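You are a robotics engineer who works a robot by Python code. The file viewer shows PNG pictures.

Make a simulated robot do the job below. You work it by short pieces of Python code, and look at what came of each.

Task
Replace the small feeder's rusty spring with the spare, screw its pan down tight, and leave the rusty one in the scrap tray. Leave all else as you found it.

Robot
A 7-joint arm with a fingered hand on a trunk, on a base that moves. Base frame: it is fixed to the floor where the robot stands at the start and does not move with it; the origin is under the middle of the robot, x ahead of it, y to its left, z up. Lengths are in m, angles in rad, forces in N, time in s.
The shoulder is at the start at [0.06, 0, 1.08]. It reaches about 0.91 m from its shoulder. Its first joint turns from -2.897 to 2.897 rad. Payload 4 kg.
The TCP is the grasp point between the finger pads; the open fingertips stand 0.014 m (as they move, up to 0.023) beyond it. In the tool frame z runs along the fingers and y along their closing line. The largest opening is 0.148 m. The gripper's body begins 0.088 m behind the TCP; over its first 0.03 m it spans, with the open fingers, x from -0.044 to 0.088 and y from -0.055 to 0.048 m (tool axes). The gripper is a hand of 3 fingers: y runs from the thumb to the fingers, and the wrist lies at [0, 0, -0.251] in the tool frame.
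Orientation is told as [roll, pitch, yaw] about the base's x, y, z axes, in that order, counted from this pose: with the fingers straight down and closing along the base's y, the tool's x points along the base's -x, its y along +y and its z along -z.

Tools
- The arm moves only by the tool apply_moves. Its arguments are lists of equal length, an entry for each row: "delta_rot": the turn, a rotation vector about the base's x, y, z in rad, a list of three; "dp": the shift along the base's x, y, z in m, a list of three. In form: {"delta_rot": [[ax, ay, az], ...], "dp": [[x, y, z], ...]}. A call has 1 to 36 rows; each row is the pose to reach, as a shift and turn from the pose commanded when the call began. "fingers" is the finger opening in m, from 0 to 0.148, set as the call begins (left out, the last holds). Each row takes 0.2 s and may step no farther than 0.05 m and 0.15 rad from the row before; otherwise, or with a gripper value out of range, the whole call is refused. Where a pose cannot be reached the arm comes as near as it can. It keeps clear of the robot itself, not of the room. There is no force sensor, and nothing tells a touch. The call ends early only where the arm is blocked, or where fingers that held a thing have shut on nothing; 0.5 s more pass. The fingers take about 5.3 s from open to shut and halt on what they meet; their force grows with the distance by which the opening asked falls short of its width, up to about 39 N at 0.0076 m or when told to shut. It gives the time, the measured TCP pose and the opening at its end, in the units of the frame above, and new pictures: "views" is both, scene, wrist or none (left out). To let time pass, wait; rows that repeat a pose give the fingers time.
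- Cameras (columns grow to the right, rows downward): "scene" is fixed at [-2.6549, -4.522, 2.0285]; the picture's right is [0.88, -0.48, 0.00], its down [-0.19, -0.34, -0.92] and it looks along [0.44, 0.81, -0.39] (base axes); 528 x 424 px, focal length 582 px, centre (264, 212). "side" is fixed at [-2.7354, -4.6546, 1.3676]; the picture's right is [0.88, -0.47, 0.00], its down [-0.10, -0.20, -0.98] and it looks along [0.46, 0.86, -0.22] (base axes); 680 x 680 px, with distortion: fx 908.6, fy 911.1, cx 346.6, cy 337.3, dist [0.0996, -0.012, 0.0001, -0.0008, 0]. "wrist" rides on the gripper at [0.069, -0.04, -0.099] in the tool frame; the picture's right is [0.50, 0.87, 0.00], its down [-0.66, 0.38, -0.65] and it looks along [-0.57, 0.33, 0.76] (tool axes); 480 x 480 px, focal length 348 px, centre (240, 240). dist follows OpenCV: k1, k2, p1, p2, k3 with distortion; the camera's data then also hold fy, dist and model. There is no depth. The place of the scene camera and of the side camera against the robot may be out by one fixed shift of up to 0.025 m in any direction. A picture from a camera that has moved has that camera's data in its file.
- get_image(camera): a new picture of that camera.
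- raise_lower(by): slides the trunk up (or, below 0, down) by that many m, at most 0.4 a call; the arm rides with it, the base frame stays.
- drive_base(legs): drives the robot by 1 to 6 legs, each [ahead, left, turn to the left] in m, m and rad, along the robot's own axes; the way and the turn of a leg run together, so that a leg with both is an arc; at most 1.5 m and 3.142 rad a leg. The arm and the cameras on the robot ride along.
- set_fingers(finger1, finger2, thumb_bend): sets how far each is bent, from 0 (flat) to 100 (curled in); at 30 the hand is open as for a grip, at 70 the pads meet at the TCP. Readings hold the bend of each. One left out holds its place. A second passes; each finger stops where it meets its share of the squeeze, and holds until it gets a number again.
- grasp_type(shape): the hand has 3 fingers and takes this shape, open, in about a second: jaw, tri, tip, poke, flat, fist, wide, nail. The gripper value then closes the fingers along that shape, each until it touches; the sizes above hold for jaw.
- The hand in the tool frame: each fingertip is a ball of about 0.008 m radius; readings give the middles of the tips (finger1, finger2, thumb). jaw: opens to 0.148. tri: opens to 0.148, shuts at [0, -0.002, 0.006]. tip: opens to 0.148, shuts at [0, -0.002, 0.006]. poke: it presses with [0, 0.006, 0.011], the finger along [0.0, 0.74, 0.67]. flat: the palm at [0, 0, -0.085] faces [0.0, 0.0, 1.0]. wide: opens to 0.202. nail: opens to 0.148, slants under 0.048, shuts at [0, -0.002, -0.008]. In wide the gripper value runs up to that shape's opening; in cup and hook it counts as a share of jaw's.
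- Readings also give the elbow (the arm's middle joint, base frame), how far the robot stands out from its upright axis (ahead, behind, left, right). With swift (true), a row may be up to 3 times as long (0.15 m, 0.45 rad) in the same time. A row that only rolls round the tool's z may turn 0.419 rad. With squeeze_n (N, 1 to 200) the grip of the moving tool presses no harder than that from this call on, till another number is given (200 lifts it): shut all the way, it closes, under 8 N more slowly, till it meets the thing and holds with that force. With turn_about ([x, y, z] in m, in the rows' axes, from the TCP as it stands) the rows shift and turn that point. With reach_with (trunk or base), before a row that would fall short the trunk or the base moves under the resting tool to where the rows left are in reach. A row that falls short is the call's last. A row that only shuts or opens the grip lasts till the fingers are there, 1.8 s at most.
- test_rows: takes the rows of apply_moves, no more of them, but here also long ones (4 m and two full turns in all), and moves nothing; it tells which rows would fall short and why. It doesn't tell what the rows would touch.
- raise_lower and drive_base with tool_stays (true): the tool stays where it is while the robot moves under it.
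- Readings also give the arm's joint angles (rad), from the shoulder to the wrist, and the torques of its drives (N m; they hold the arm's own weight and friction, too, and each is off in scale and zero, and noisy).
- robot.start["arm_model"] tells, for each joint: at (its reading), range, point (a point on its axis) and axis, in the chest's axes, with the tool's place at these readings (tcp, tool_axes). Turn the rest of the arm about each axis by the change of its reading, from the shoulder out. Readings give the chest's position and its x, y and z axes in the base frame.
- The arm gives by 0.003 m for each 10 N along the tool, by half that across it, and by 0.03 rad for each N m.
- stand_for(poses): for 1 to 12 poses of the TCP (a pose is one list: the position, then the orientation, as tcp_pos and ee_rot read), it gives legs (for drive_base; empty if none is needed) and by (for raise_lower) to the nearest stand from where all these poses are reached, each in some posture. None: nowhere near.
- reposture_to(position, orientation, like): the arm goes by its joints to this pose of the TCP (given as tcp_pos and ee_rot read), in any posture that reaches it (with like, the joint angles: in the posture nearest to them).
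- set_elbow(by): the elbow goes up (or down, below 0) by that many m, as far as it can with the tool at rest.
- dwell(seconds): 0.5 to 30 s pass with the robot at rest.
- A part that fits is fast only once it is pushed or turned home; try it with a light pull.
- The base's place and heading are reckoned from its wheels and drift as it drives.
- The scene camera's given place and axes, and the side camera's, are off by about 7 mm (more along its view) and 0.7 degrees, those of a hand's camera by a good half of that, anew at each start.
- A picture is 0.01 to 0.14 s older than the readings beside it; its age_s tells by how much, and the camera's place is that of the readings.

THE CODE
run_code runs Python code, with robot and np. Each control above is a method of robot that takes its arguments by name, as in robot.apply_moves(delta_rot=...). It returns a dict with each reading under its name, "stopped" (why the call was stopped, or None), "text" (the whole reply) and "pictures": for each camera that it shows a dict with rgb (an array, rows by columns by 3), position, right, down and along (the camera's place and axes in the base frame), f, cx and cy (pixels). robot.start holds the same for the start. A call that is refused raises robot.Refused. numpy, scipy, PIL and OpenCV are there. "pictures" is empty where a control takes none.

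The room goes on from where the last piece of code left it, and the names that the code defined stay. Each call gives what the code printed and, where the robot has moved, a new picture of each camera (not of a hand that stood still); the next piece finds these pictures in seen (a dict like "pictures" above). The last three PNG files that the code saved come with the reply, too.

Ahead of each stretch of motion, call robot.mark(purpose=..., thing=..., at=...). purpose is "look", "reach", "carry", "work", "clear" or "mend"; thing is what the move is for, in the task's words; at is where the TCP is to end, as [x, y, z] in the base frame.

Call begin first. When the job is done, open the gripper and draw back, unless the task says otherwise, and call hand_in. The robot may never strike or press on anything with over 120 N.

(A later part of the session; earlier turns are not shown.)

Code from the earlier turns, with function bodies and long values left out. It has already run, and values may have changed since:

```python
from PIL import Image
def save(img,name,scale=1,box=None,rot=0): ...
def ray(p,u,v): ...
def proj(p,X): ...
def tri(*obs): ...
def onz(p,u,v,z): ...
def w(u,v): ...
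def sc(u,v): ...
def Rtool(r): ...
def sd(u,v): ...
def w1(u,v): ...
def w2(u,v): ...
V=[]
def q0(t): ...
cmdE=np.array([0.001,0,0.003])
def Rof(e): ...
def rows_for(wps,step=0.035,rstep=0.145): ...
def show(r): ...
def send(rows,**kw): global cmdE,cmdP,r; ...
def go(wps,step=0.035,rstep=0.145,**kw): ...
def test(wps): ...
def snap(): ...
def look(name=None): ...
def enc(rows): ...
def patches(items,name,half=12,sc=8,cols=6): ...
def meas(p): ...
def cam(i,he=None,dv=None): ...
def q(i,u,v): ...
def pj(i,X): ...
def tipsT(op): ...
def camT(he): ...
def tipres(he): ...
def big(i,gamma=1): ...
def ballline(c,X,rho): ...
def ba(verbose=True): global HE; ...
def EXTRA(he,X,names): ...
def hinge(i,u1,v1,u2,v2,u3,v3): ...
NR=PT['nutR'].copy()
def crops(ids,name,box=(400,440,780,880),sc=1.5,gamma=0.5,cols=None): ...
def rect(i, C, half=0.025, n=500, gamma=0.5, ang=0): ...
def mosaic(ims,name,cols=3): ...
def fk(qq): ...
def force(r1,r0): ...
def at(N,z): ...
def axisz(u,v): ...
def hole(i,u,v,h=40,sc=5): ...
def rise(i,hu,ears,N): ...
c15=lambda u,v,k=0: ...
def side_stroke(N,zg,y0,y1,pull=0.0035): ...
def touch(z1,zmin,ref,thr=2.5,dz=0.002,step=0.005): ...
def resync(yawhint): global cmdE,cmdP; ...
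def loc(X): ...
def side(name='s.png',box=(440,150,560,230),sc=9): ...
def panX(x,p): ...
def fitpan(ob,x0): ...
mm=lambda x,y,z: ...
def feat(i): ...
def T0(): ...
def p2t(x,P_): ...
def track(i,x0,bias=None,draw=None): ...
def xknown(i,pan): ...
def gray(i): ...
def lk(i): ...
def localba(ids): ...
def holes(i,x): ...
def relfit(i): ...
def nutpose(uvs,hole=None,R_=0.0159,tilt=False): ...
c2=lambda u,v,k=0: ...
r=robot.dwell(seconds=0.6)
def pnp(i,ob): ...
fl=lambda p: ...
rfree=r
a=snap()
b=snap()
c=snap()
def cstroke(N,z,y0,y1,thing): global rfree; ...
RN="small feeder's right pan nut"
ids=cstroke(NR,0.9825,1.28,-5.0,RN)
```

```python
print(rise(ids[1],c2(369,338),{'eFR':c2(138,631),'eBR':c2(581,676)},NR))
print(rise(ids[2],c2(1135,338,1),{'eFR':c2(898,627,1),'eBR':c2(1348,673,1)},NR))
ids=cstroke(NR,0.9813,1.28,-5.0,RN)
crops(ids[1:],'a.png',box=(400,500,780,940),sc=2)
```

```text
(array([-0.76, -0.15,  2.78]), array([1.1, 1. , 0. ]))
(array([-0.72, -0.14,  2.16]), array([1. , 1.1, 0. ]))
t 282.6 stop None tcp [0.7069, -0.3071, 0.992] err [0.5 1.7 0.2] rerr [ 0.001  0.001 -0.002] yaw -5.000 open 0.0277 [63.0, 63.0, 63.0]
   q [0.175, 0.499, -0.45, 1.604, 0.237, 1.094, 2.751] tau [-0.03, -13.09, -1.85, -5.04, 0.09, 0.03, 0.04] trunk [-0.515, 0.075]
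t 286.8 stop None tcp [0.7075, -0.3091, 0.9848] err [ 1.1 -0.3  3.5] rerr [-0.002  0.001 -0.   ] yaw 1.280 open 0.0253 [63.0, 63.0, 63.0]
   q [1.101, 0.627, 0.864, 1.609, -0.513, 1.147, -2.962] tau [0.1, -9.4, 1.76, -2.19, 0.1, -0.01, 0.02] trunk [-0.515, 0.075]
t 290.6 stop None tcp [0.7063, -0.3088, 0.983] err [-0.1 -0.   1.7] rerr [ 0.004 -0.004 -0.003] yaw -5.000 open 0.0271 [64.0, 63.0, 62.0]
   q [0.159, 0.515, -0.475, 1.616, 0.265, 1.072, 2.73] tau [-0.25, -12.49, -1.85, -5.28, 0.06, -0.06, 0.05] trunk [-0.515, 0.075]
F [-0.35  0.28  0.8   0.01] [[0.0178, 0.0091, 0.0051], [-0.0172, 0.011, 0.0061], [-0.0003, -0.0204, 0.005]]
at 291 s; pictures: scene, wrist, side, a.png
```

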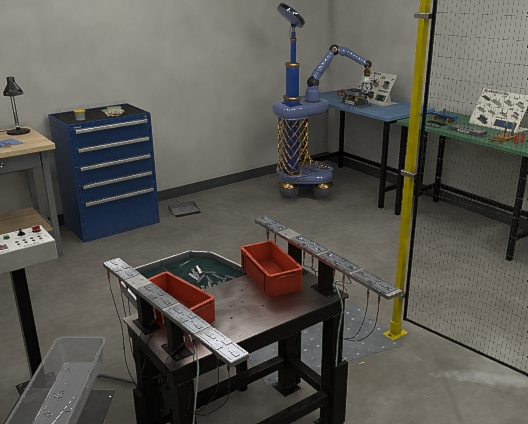

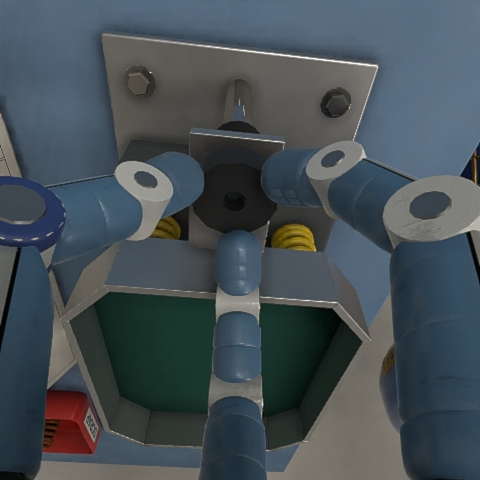

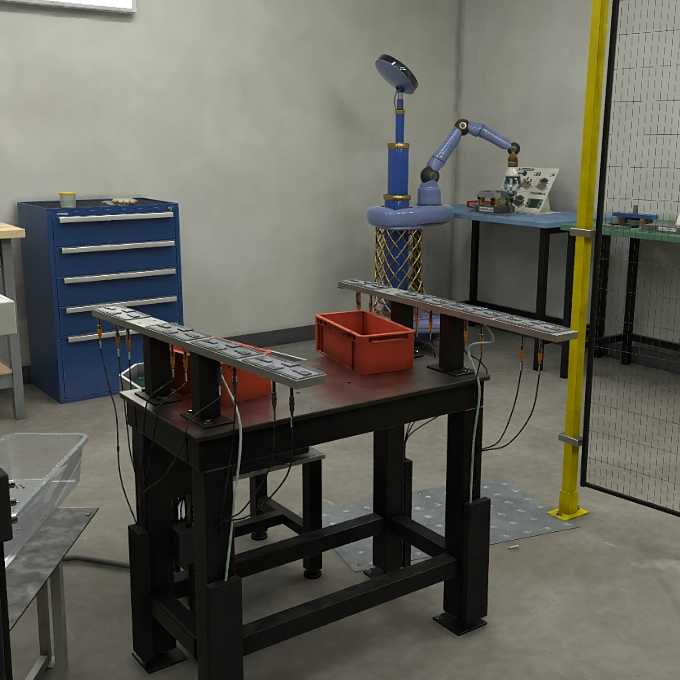

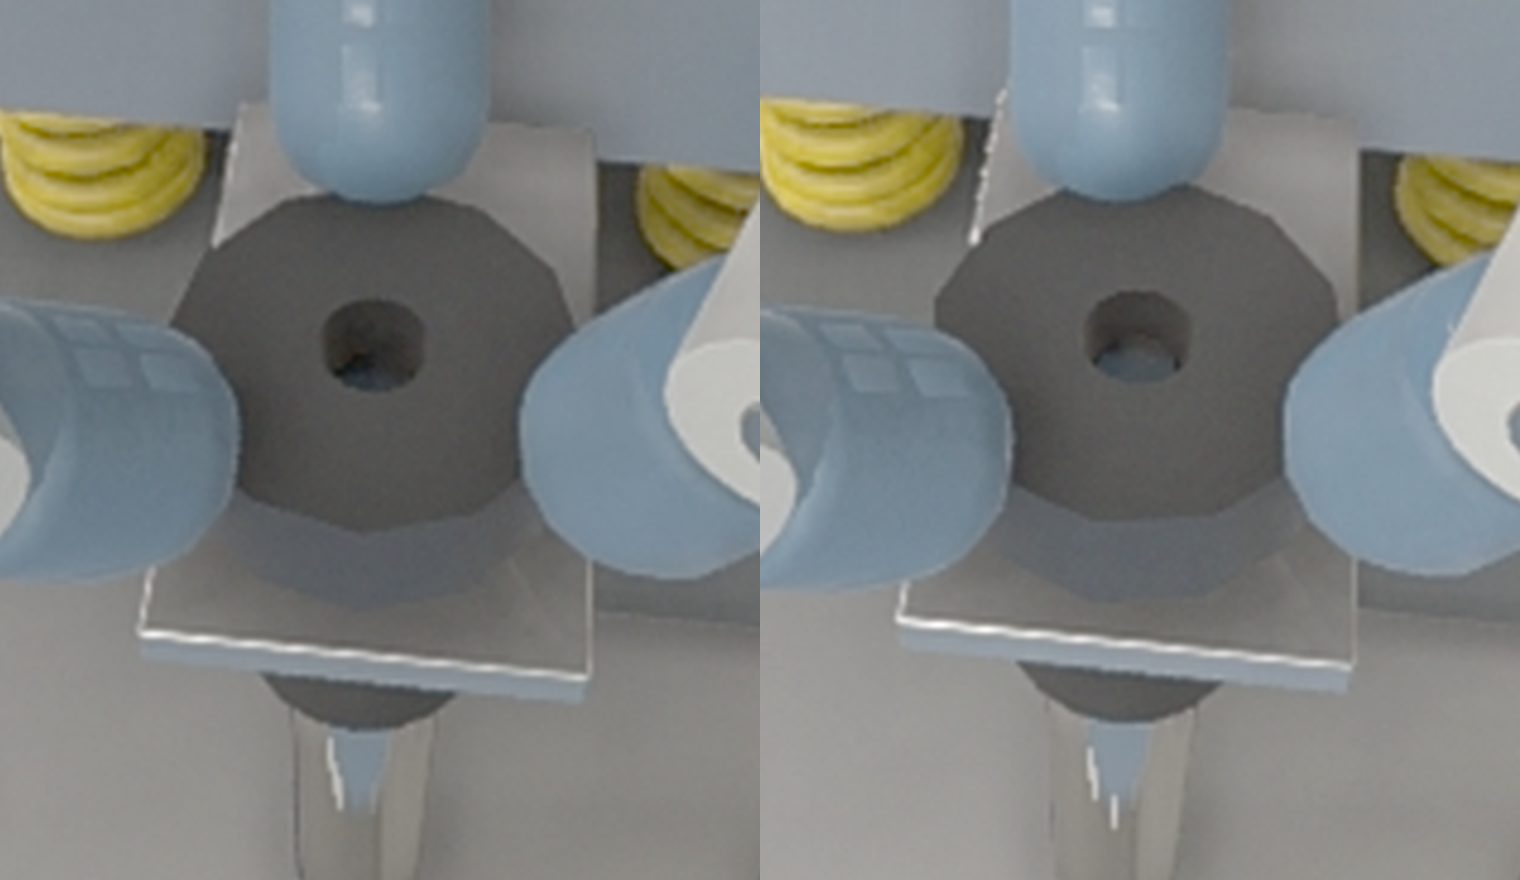

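```python
print(rise(ids[1],c2(374,345),{'eFR':c2(139,631),'eBR':c2(588,678)},NR))
print(rise(ids[2],c2(1138,337,1),{'eFR':c2(896,619,1),'eBR':c2(1354,666,1)},NR))
print(ids)
for j in range(0,16): print(j,np.round(V[j]['cmd'][0],4) if 'cmd' in V[j] else None,V[j]['cmd'][1][2] if 'cmd' in V[j] else None)
```

```text
(array([-0.74, -0.15,  1.74]), array([1.3, 0.5, 0. ]))
(array([-0.65, -0.12,  0.6 ]), array([0.7, 0.5, 0. ]))
(105, 106, 107)
0 None None
1 None None
2 [ 0.65  -0.344  1.1  ] -1.2
3 [ 0.695 -0.314  1.07 ] -2.4
4 [ 0.707 -0.307  1.045] -3.5
5 [ 0.7067 -0.3091  1.012 ] -4.85
6 [ 0.7064 -0.3088  0.9765] -4.42
7 [ 0.7064 -0.3088  0.9765] -4.42
8 [ 0.7064 -0.3088  0.9768] -3.64
9 [ 0.7064 -0.3088  0.993 ] -5.0
10 [ 0.7064 -0.3088  0.9835] -5.0
11 [ 0.7064 -0.3088  0.9805] -5.0
12 [ 0.7064 -0.3088  0.9805] -2.6440000000000006
13 [ 0.7064 -0.3088  0.9805] 1.02
14 [ 0.7064 -0.3088  0.982 ] -4.74
15 [ 0.7064 -0.3088  0.982 ] 1.2800000000000002
at 291 s; pictures: none, as the robot has not moved
```

```python
ids=cstroke(NR,0.980,1.28,-1.546,RN)
crops(ids[1:],'a.png',box=(400,500,780,940),sc=2)
im=Image.new('RGB',(1200,400))
for k,(j,u,v) in enumerate([(11,587,668),(ids[1],587,668),(ids[2],587,668)]): im.paste(hole(j,u,v),(400*k,0))
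im.save('b.png')
```

```text
t 291.4 stop None tcp [0.7079, -0.3095, 0.9906] err [ 1.5 -0.7  0.1] rerr [ 0.002 -0.006  0.001] yaw -5.000 open 0.0295 [63.0, 62.0, 62.0]
   q [0.159, 0.506, -0.478, 1.604, 0.258, 1.093, 2.73] tau [0.21, -13.23, -1.89, -5.28, 0.09, 0.03, 0.01] trunk [-0.515, 0.075]
t 295.7 stop None tcp [0.7065, -0.3088, 0.9829] err [ 0.1 -0.   2.9] rerr [ 0.002 -0.002  0.003] yaw 1.280 open 0.0267 [63.0, 64.0, 63.0]
   q [1.121, 0.644, 0.895, 1.607, -0.538, 1.157, -2.946] tau [0.12, -9.9, 2.13, -2.84, 0.0, -0.16, 0.01] trunk [-0.515, 0.075]
t 297.8 stop None tcp [0.7056, -0.3083, 0.9815] err [-0.8  0.5  1.5] rerr [0.002 0.    0.   ] yaw -1.546 open 0.0261 [62.0, 62.0, 63.0]
   q [0.709, 0.49, 0.278, 1.616, -0.148, 1.056, -0.407] tau [0.7, -13.0, 0.4, -4.64, -0.08, 0.16, 0.04] trunk [-0.515, 0.075]
F [ 0.34 -0.58  0.32 -0.  ] [[0.019, 0.0114, 0.0076], [-0.0193, 0.0119, 0.0068], [0.0003, -0.0217, 0.0058]]
at 298 s; pictures: scene, wrist, side, a.png, b.png
```

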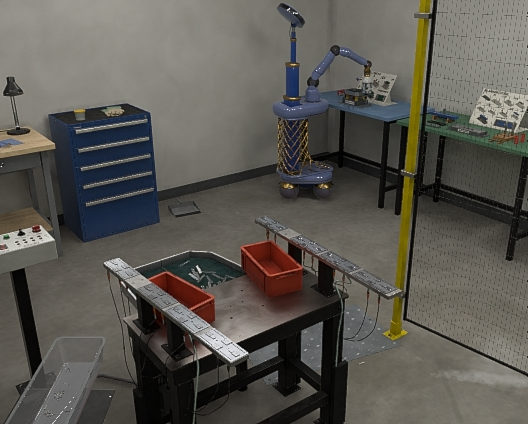

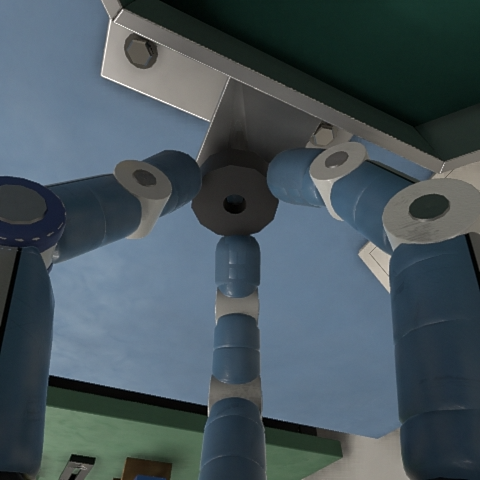

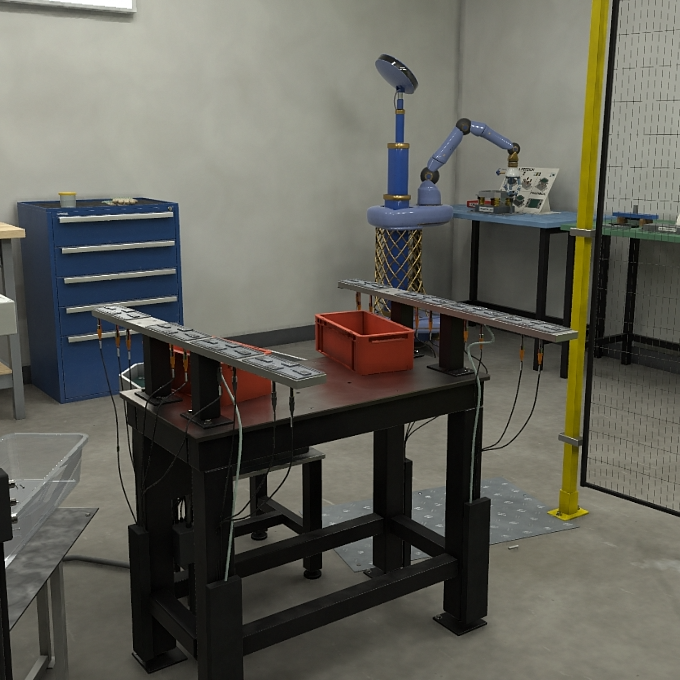

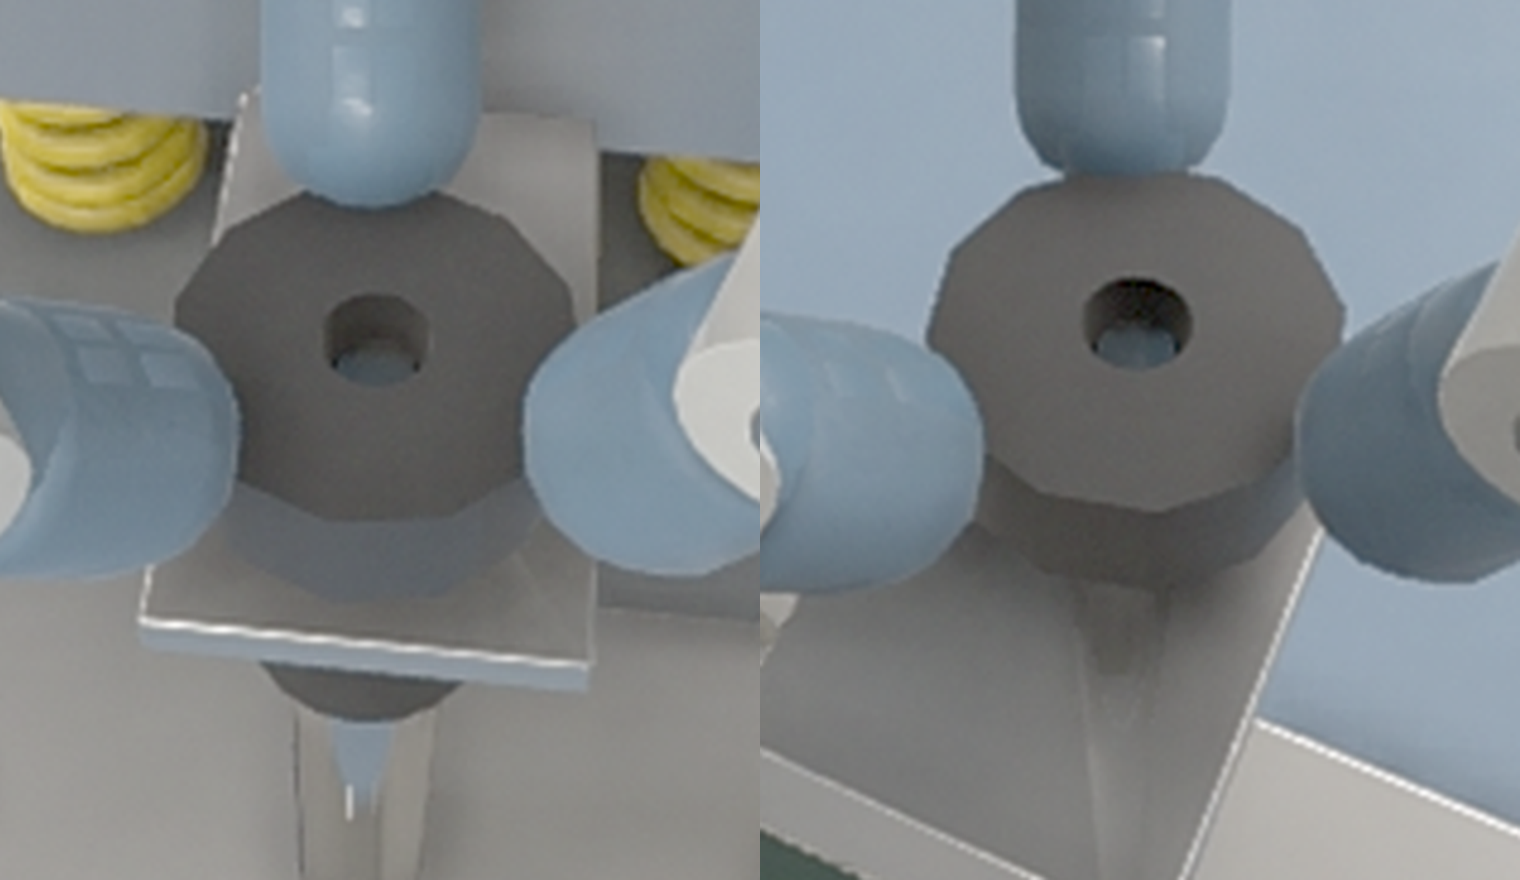

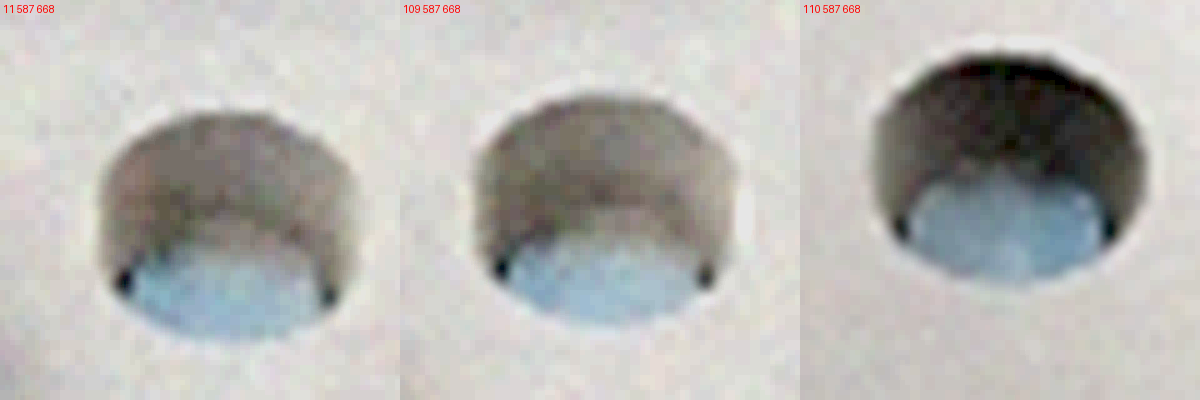

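```python
a=ids[2]
go([(None,-2.85)],rstep=0.22)
print('F',force(r,rfree),r['fingertips'])
b=snap(); crops([a,b],'a.png',box=(400,500,780,940),sc=2)
im=Image.new('RGB',(1500,500))
for k,j in enumerate([7,a,b]): im.paste(rect(j,NR),(500*k,0))
im.save('b.png')
```

```text
t 299.5 stop None tcp [0.708, -0.3088, 0.9827] err [ 1.6 -0.   2.7] rerr [ 0.002 -0.003 -0.003] yaw -2.850 open 0.0244 [64.0, 64.0, 63.0]
   q [0.496, 0.478, -0.012, 1.611, 0.01, 1.051, 0.775] tau [0.2, -10.69, -0.5, -3.1, 0.1, -0.12, 0.14] trunk [-0.515, 0.075]
F [-0.66 -0.3   6.17  0.11] [[0.0179, 0.0104, 0.0056], [-0.0163, 0.01, 0.0062], [0.0001, -0.0211, 0.0054]]
at 299 s; pictures: scene, wrist, side, a.png, b.png
```

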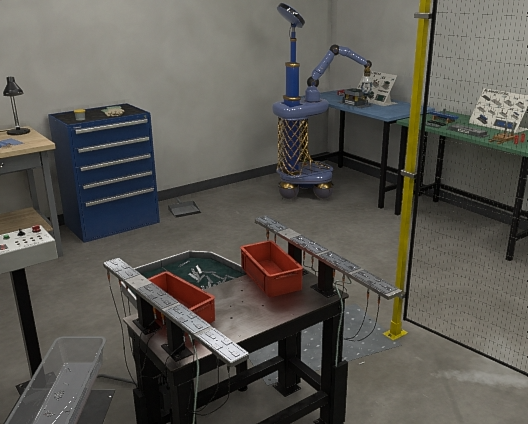

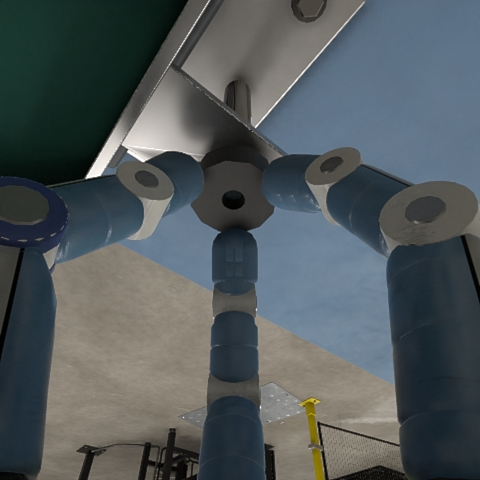

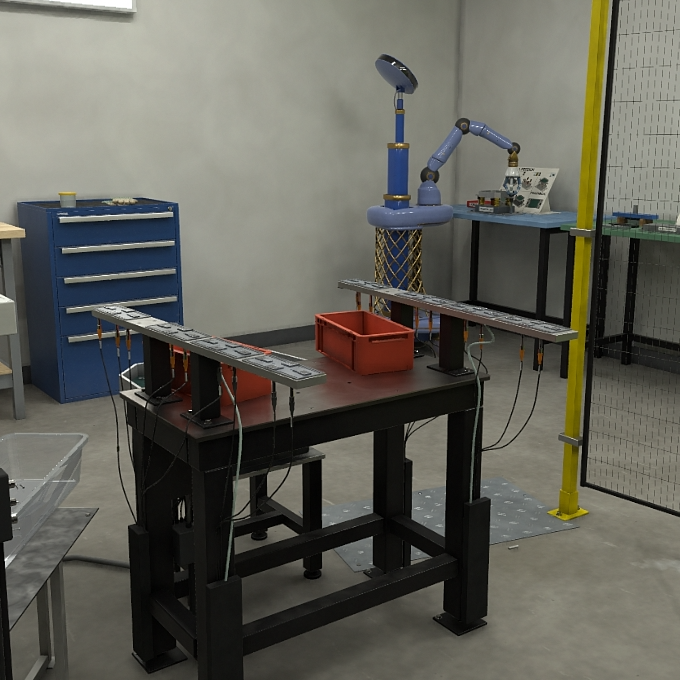

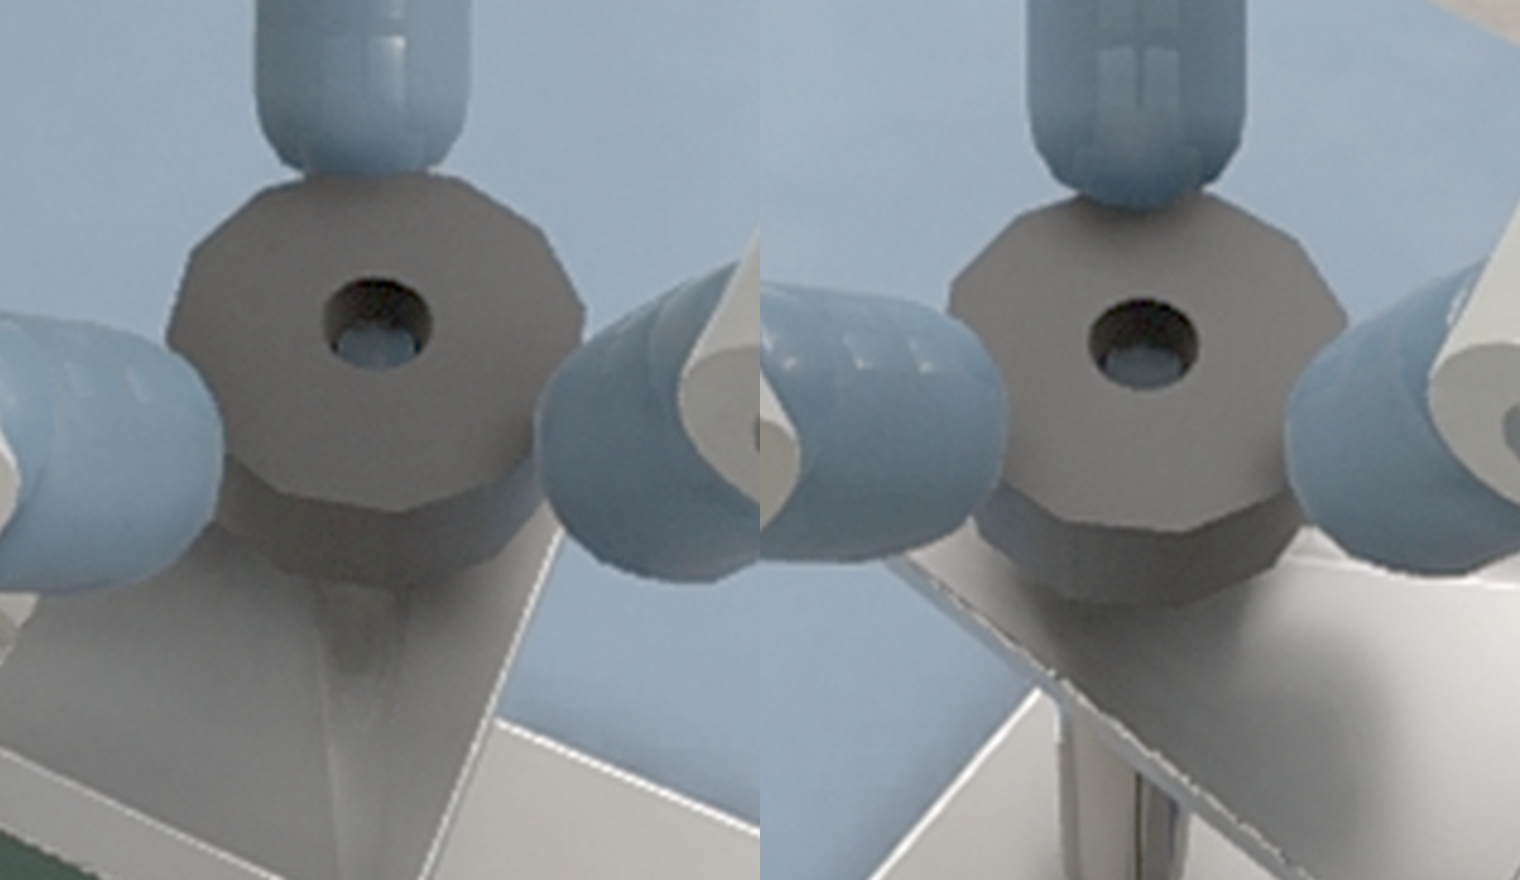

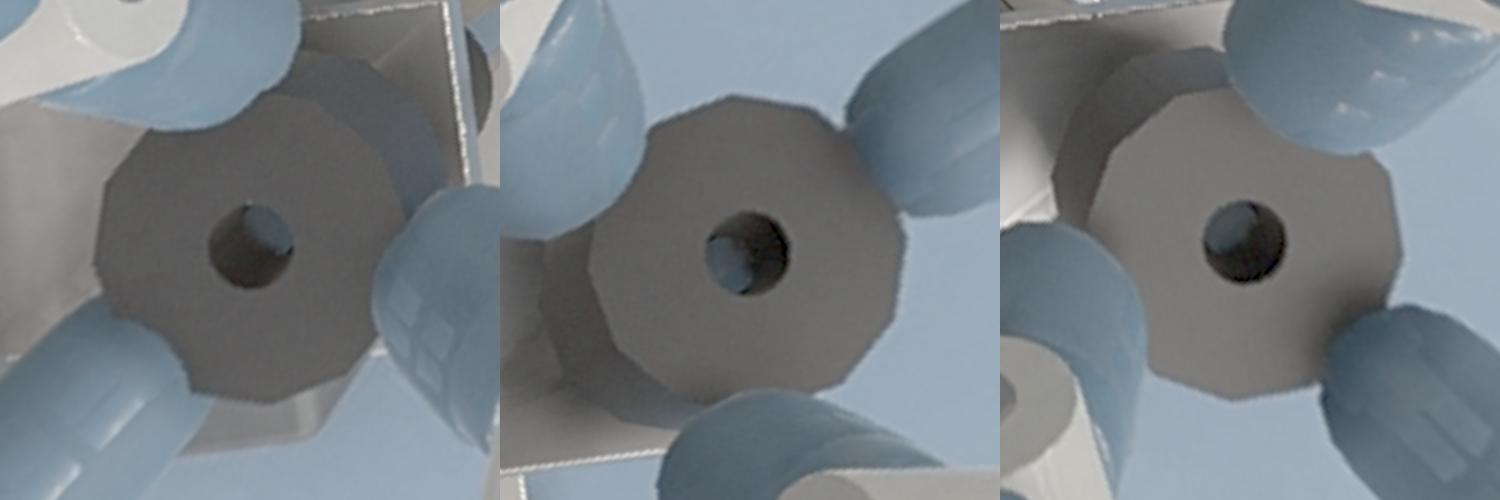

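```python
robot.mark(purpose='work',thing=RN,at=fl(at(NR,0.9765)))
go([(at(NR,0.988),None,0.004),(at(NR,0.988),-3.64)],fingers=0.039)
rfree=r
print([np.round(np.hypot(*f[:2]),4) for f in r['fingertips']])
a=snap()
assert min(np.hypot(*f[:2]) for f in r['fingertips'])>0.0252
go([(at(NR,0.9765),None,0.004)])
print('F',force(r,rfree))
go([(None,None)],fingers=0,squeeze_n=35)
print('F',force(r,rfree),r['fingertips'])
b=snap(); crops([a,b],'a.png',box=(400,500,780,940),sc=2)
im=Image.new('RGB',(1000,500))
for k,j in enumerate([a,b]): im.paste(rect(j,NR),(500*k,0))
im.save('b.png')
```

```text
t 301.5 stop None tcp [0.7082, -0.3083, 0.9878] err [ 1.8  0.5 -0.2] rerr [ 0.002 -0.001 -0.005] yaw -3.640 open 0.04 [60.0, 60.0, 59.0]
   q [0.391, 0.475, -0.152, 1.606, 0.08, 1.068, 1.517] tau [-0.19, -13.06, -0.85, -5.43, 0.12, -0.06, 0.02] trunk [-0.515, 0.075]
[np.float64(0.0271), np.float64(0.0275), np.float64(0.0267)]
t 302.4 stop None tcp [0.7076, -0.31, 0.9772] err [ 1.2 -1.2  0.7] rerr [-0.     0.    -0.002] yaw -3.640 open 0.04 [60.0, 60.0, 59.0]
   q [0.393, 0.489, -0.15, 1.62, 0.084, 1.04, 1.51] tau [-0.2, -14.14, -0.8, -5.06, 0.05, -0.06, 0.03] trunk [-0.515, 0.075]
F [ 0.3   0.03 -1.19  0.01]
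t 303.9 stop None tcp [0.7071, -0.3098, 0.9762] err [ 0.7 -1.  -0.3] rerr [-0.  0. -0.] yaw -3.640 open 0.0291 [64.0, 64.0, 62.0]
   q [0.393, 0.489, -0.15, 1.621, 0.082, 1.037, 1.508] tau [0.26, -15.09, -1.03, -6.23, 0.07, -0.49, 0.07] trunk [-0.515, 0.075]
F [-1.07  1.11 -2.84  0.05] [[0.018, 0.0093, 0.0051], [-0.0174, 0.0112, 0.0049], [0.0, -0.0205, 0.0049]]
at 304 s; pictures: scene, wrist, side, a.png, b.png
```

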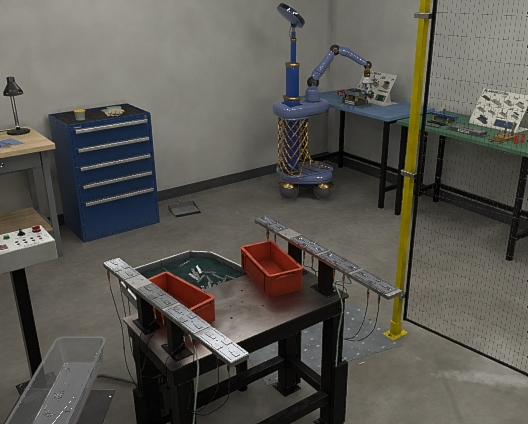

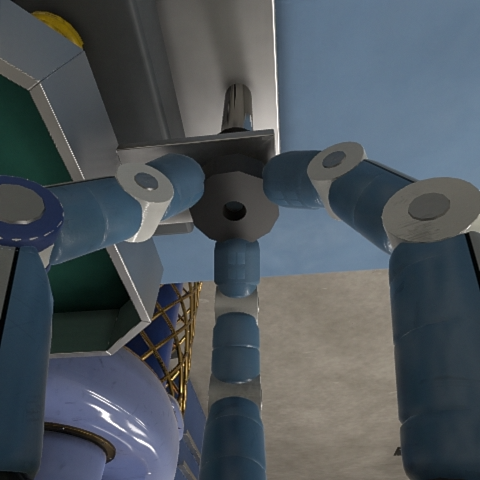

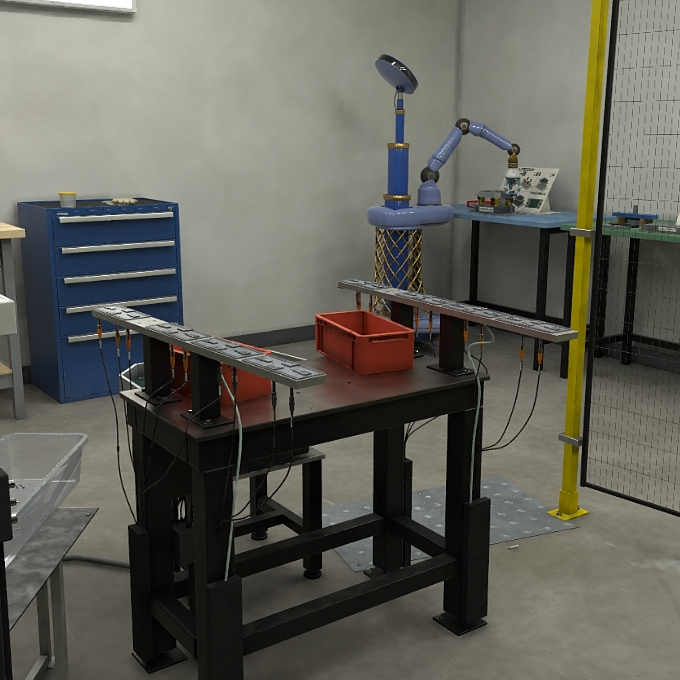

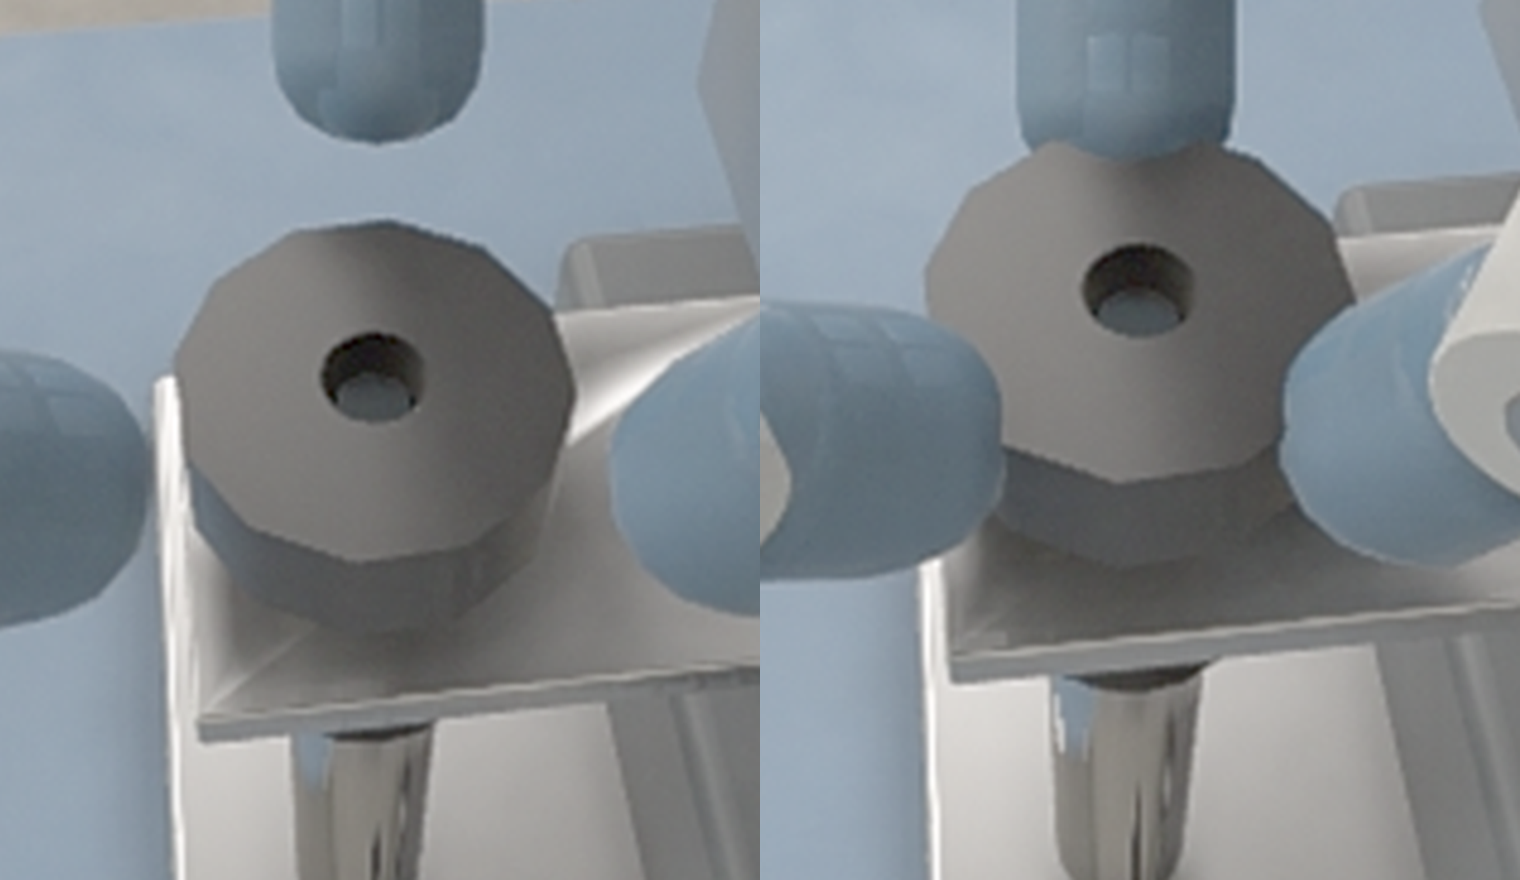

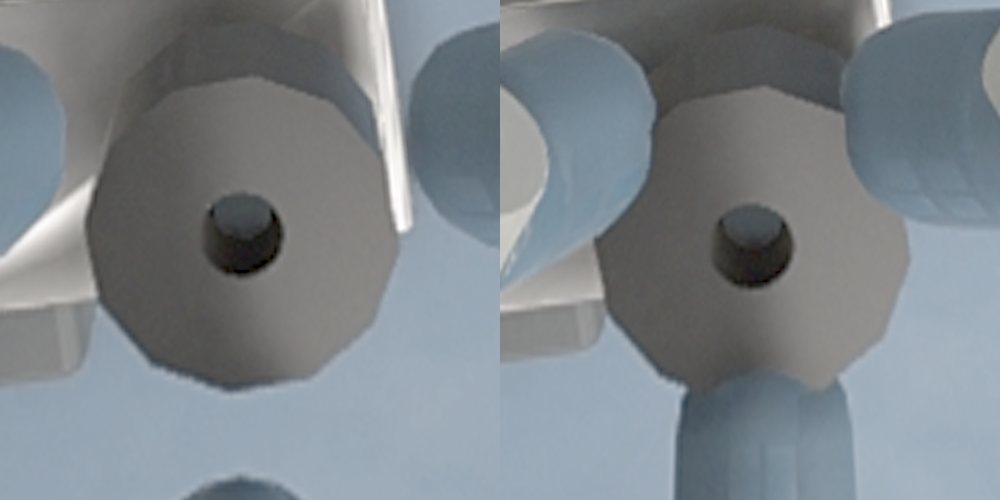

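```python
def tighten(N,y1,thr=0.45,d=0.195):
    ids=[len(V)-1]
    while cmdE[2]>y1+1e-3:
        go([(None,max(y1,cmdE[2]-d))],rstep=0.1)
        F=force(r,rfree);print('F',F,r['fingertips']);ids.append(snap())
        if F[3]>thr: break
    im=Image.new('RGB',(400*len(ids),400))
    for k,j in enumerate(ids): im.paste(rect(j,N,n=400),(400*k,0))
    im.save('b.png');return ids
ids=tighten(NR,-4.42)
crops([ids[0],ids[-1]],'a.png',box=(400,500,780,940),sc=2)
```

```text
t 304.8 stop None tcp [0.7076, -0.3096, 0.9759] err [ 1.2 -0.8 -0.6] rerr [0.003 0.003 0.003] yaw -3.835 open 0.0293 [64.0, 64.0, 62.0]
   q [0.361, 0.496, -0.192, 1.616, 0.106, 1.045, 1.682] tau [0.51, -15.32, -2.1, -6.01, -0.19, -0.55, 0.16] trunk [-0.515, 0.075]
F [-0.44  2.35 -2.99  0.14] [[0.0181, 0.0077, 0.0046], [-0.0154, 0.0132, 0.005], [-0.0001, -0.0203, 0.0049]]
t 305.7 stop None tcp [0.7072, -0.3082, 0.9759] err [ 0.8  0.6 -0.6] rerr [0.002 0.004 0.004] yaw -4.030 open 0.0295 [65.0, 64.0, 62.0]
   q [0.33, 0.499, -0.237, 1.614, 0.133, 1.049, 1.855] tau [1.38, -14.55, -2.07, -5.85, -0.25, -0.07, 0.26] trunk [-0.515, 0.075]
F [ 1.32  1.85 -2.8   0.24] [[0.019, 0.0068, 0.0036], [-0.0151, 0.0141, 0.005], [-0.0001, -0.0203, 0.0049]]
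t 306.5 stop None tcp [0.7071, -0.3086, 0.9759] err [ 0.7  0.2 -0.6] rerr [ 0.004 -0.003  0.013] yaw -4.225 open 0.0296 [65.0, 64.0, 62.0]
   q [0.3, 0.501, -0.278, 1.62, 0.157, 1.044, 2.023] tau [-0.09, -14.6, -1.56, -5.54, 0.43, 0.06, 0.44] trunk [-0.515, 0.075]
F [ 0.36 -0.55 -2.71  0.43] [[0.0182, 0.0067, 0.0041], [-0.0164, 0.0147, 0.0046], [-0.0001, -0.0203, 0.0049]]
t 307.3 stop None tcp [0.7123, -0.3038, 0.9762] err [ 5.9  5.  -0.3] rerr [ 0.003 -0.005  0.014] yaw -4.420 open 0.0235 [82.0, 75.0, 64.0]
   q [0.265, 0.506, -0.318, 1.618, 0.187, 1.044, 2.204] tau [6.15, -14.49, -6.42, -1.65, -2.26, 2.09, -0.04] trunk [-0.515, 0.075]
F [14.2   4.38 -4.45 -0.03] [[-0.0138, 0.0037, -0.0141], [-0.0096, -0.0125, -0.0051], [-0.0001, -0.0135, 0.002]]
at 308 s; pictures: scene, wrist, side, b.png, a.png
```

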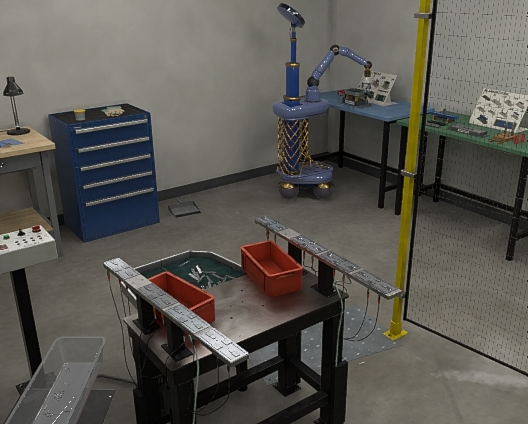

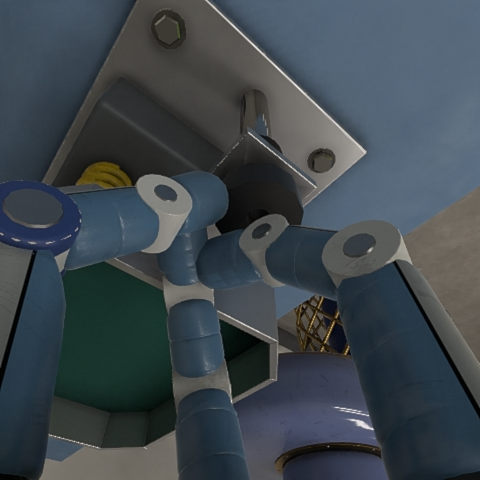

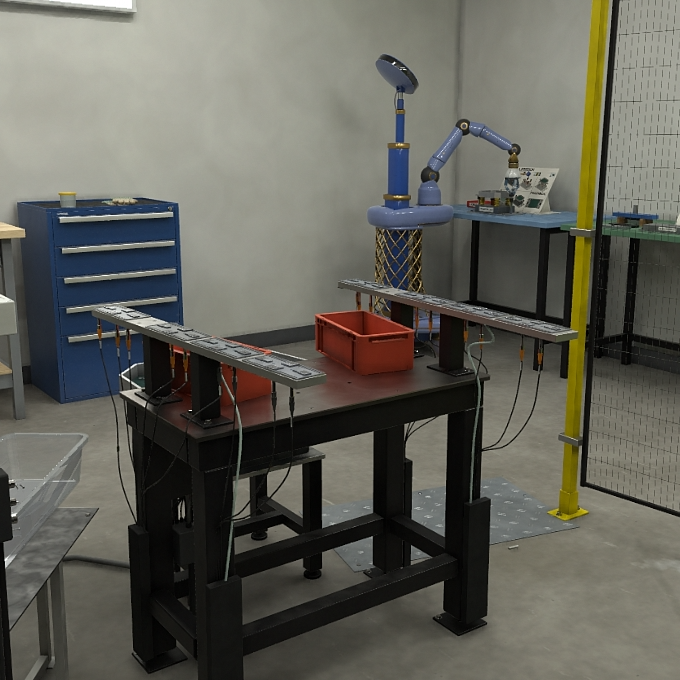

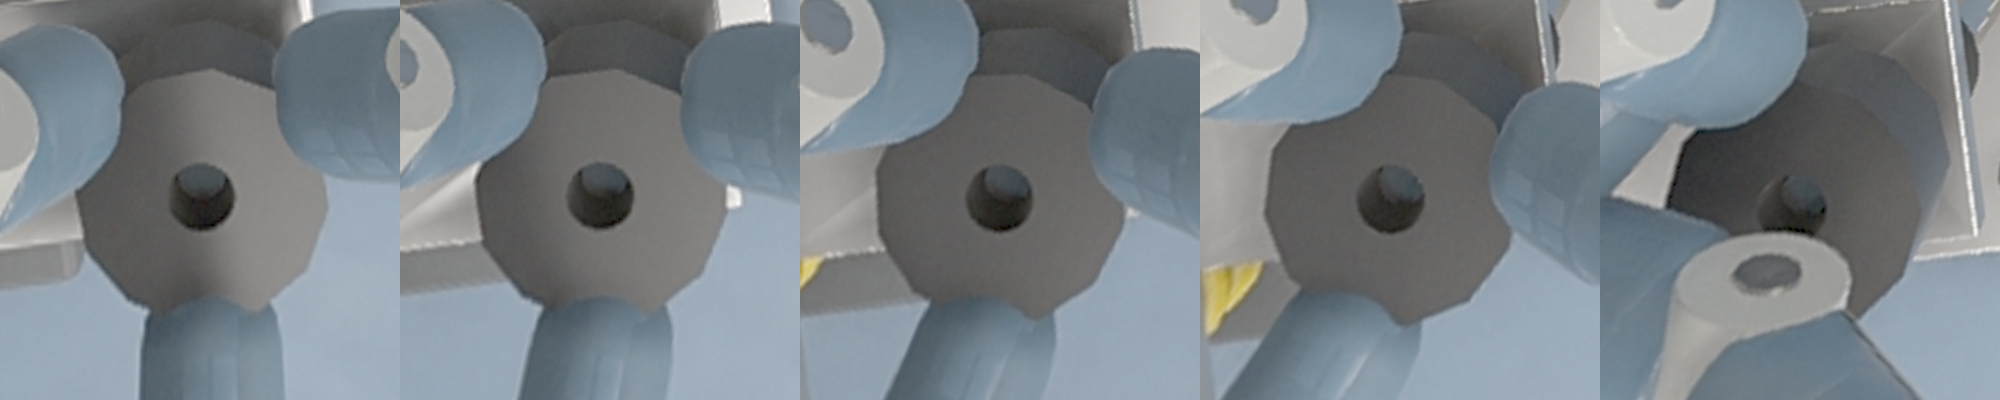

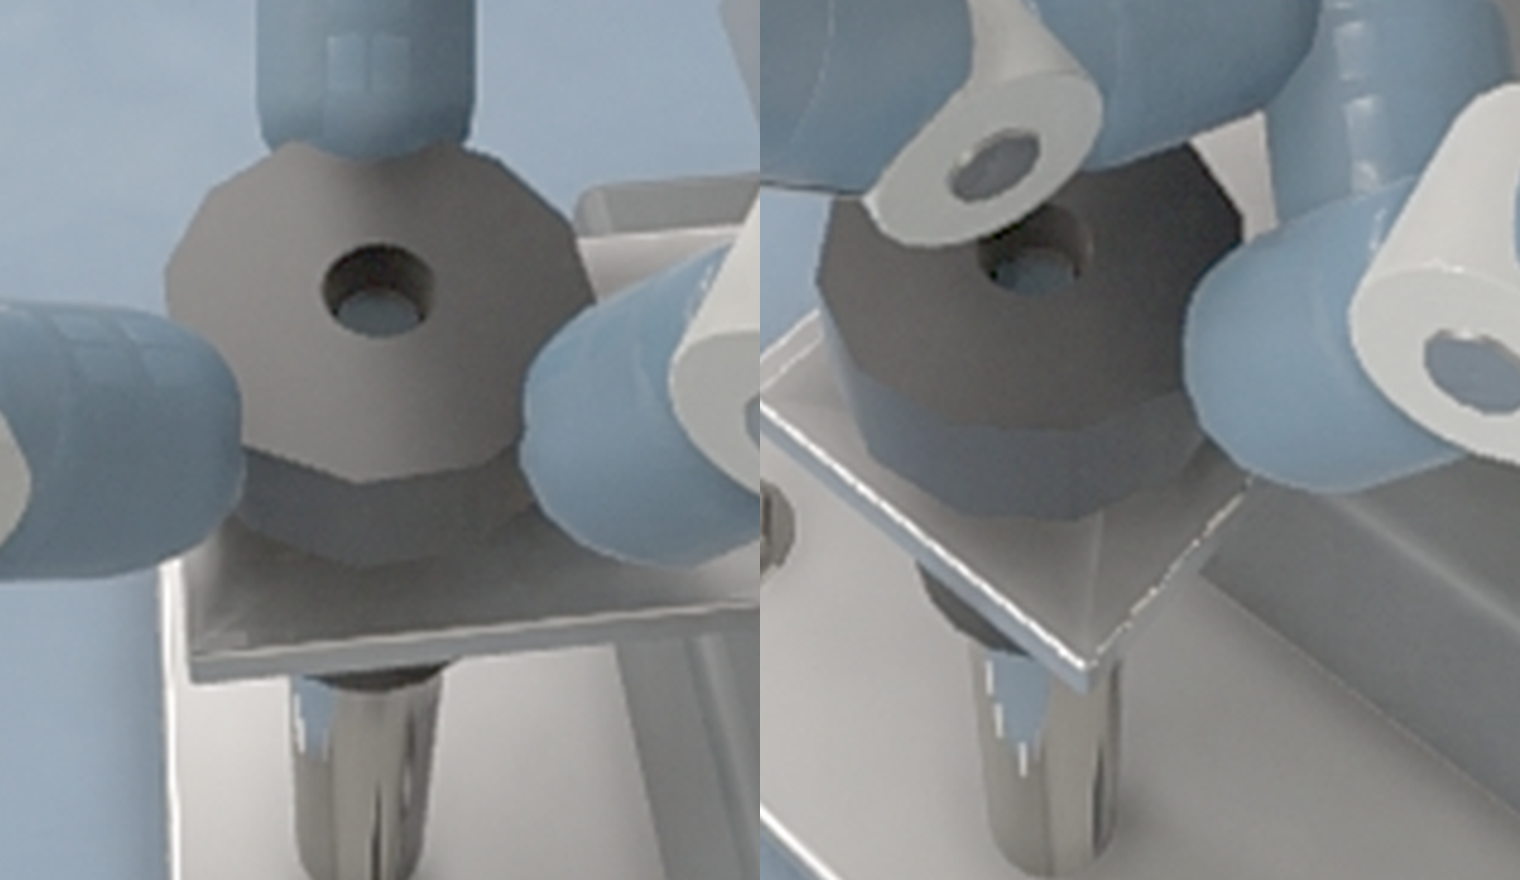

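```python
robot.mark(purpose='clear',thing=RN,at=fl(at(NR,1.012)))
go([(at(NR,0.990),None,0.004),(at(NR,1.012),None,0.008)],fingers=0.041,squeeze_n=15)
print(r['fingertips'])
a=look('a.png')
im=Image.new('RGB',(1500,1000))
for k,j in enumerate([5,6,7,ids[-2],ids[-1],a]): im.paste(rect(j,NR),(500*(k%3),500*(k//3)))
im.save('b.png')
```

```text
t 309.5 stop None tcp [0.7078, -0.309, 1.0114] err [ 1.4 -0.2 -0.6] rerr [ 0.     0.003 -0.   ] yaw -4.420 open 0.0476 [59.0, 59.0, 55.0]
   q [0.255, 0.464, -0.34, 1.567, 0.164, 1.141, 2.227] tau [-0.31, -12.76, -1.29, -5.52, 0.1, 0.02, 0.04] trunk [-0.515, 0.075]
[[0.0237, 0.0136, 0.0063], [-0.0238, 0.0142, 0.0062], [-0.0001, -0.0363, 0.0057]]
view 118
at 310 s; pictures: scene, wrist, side, a.png, b.png
```

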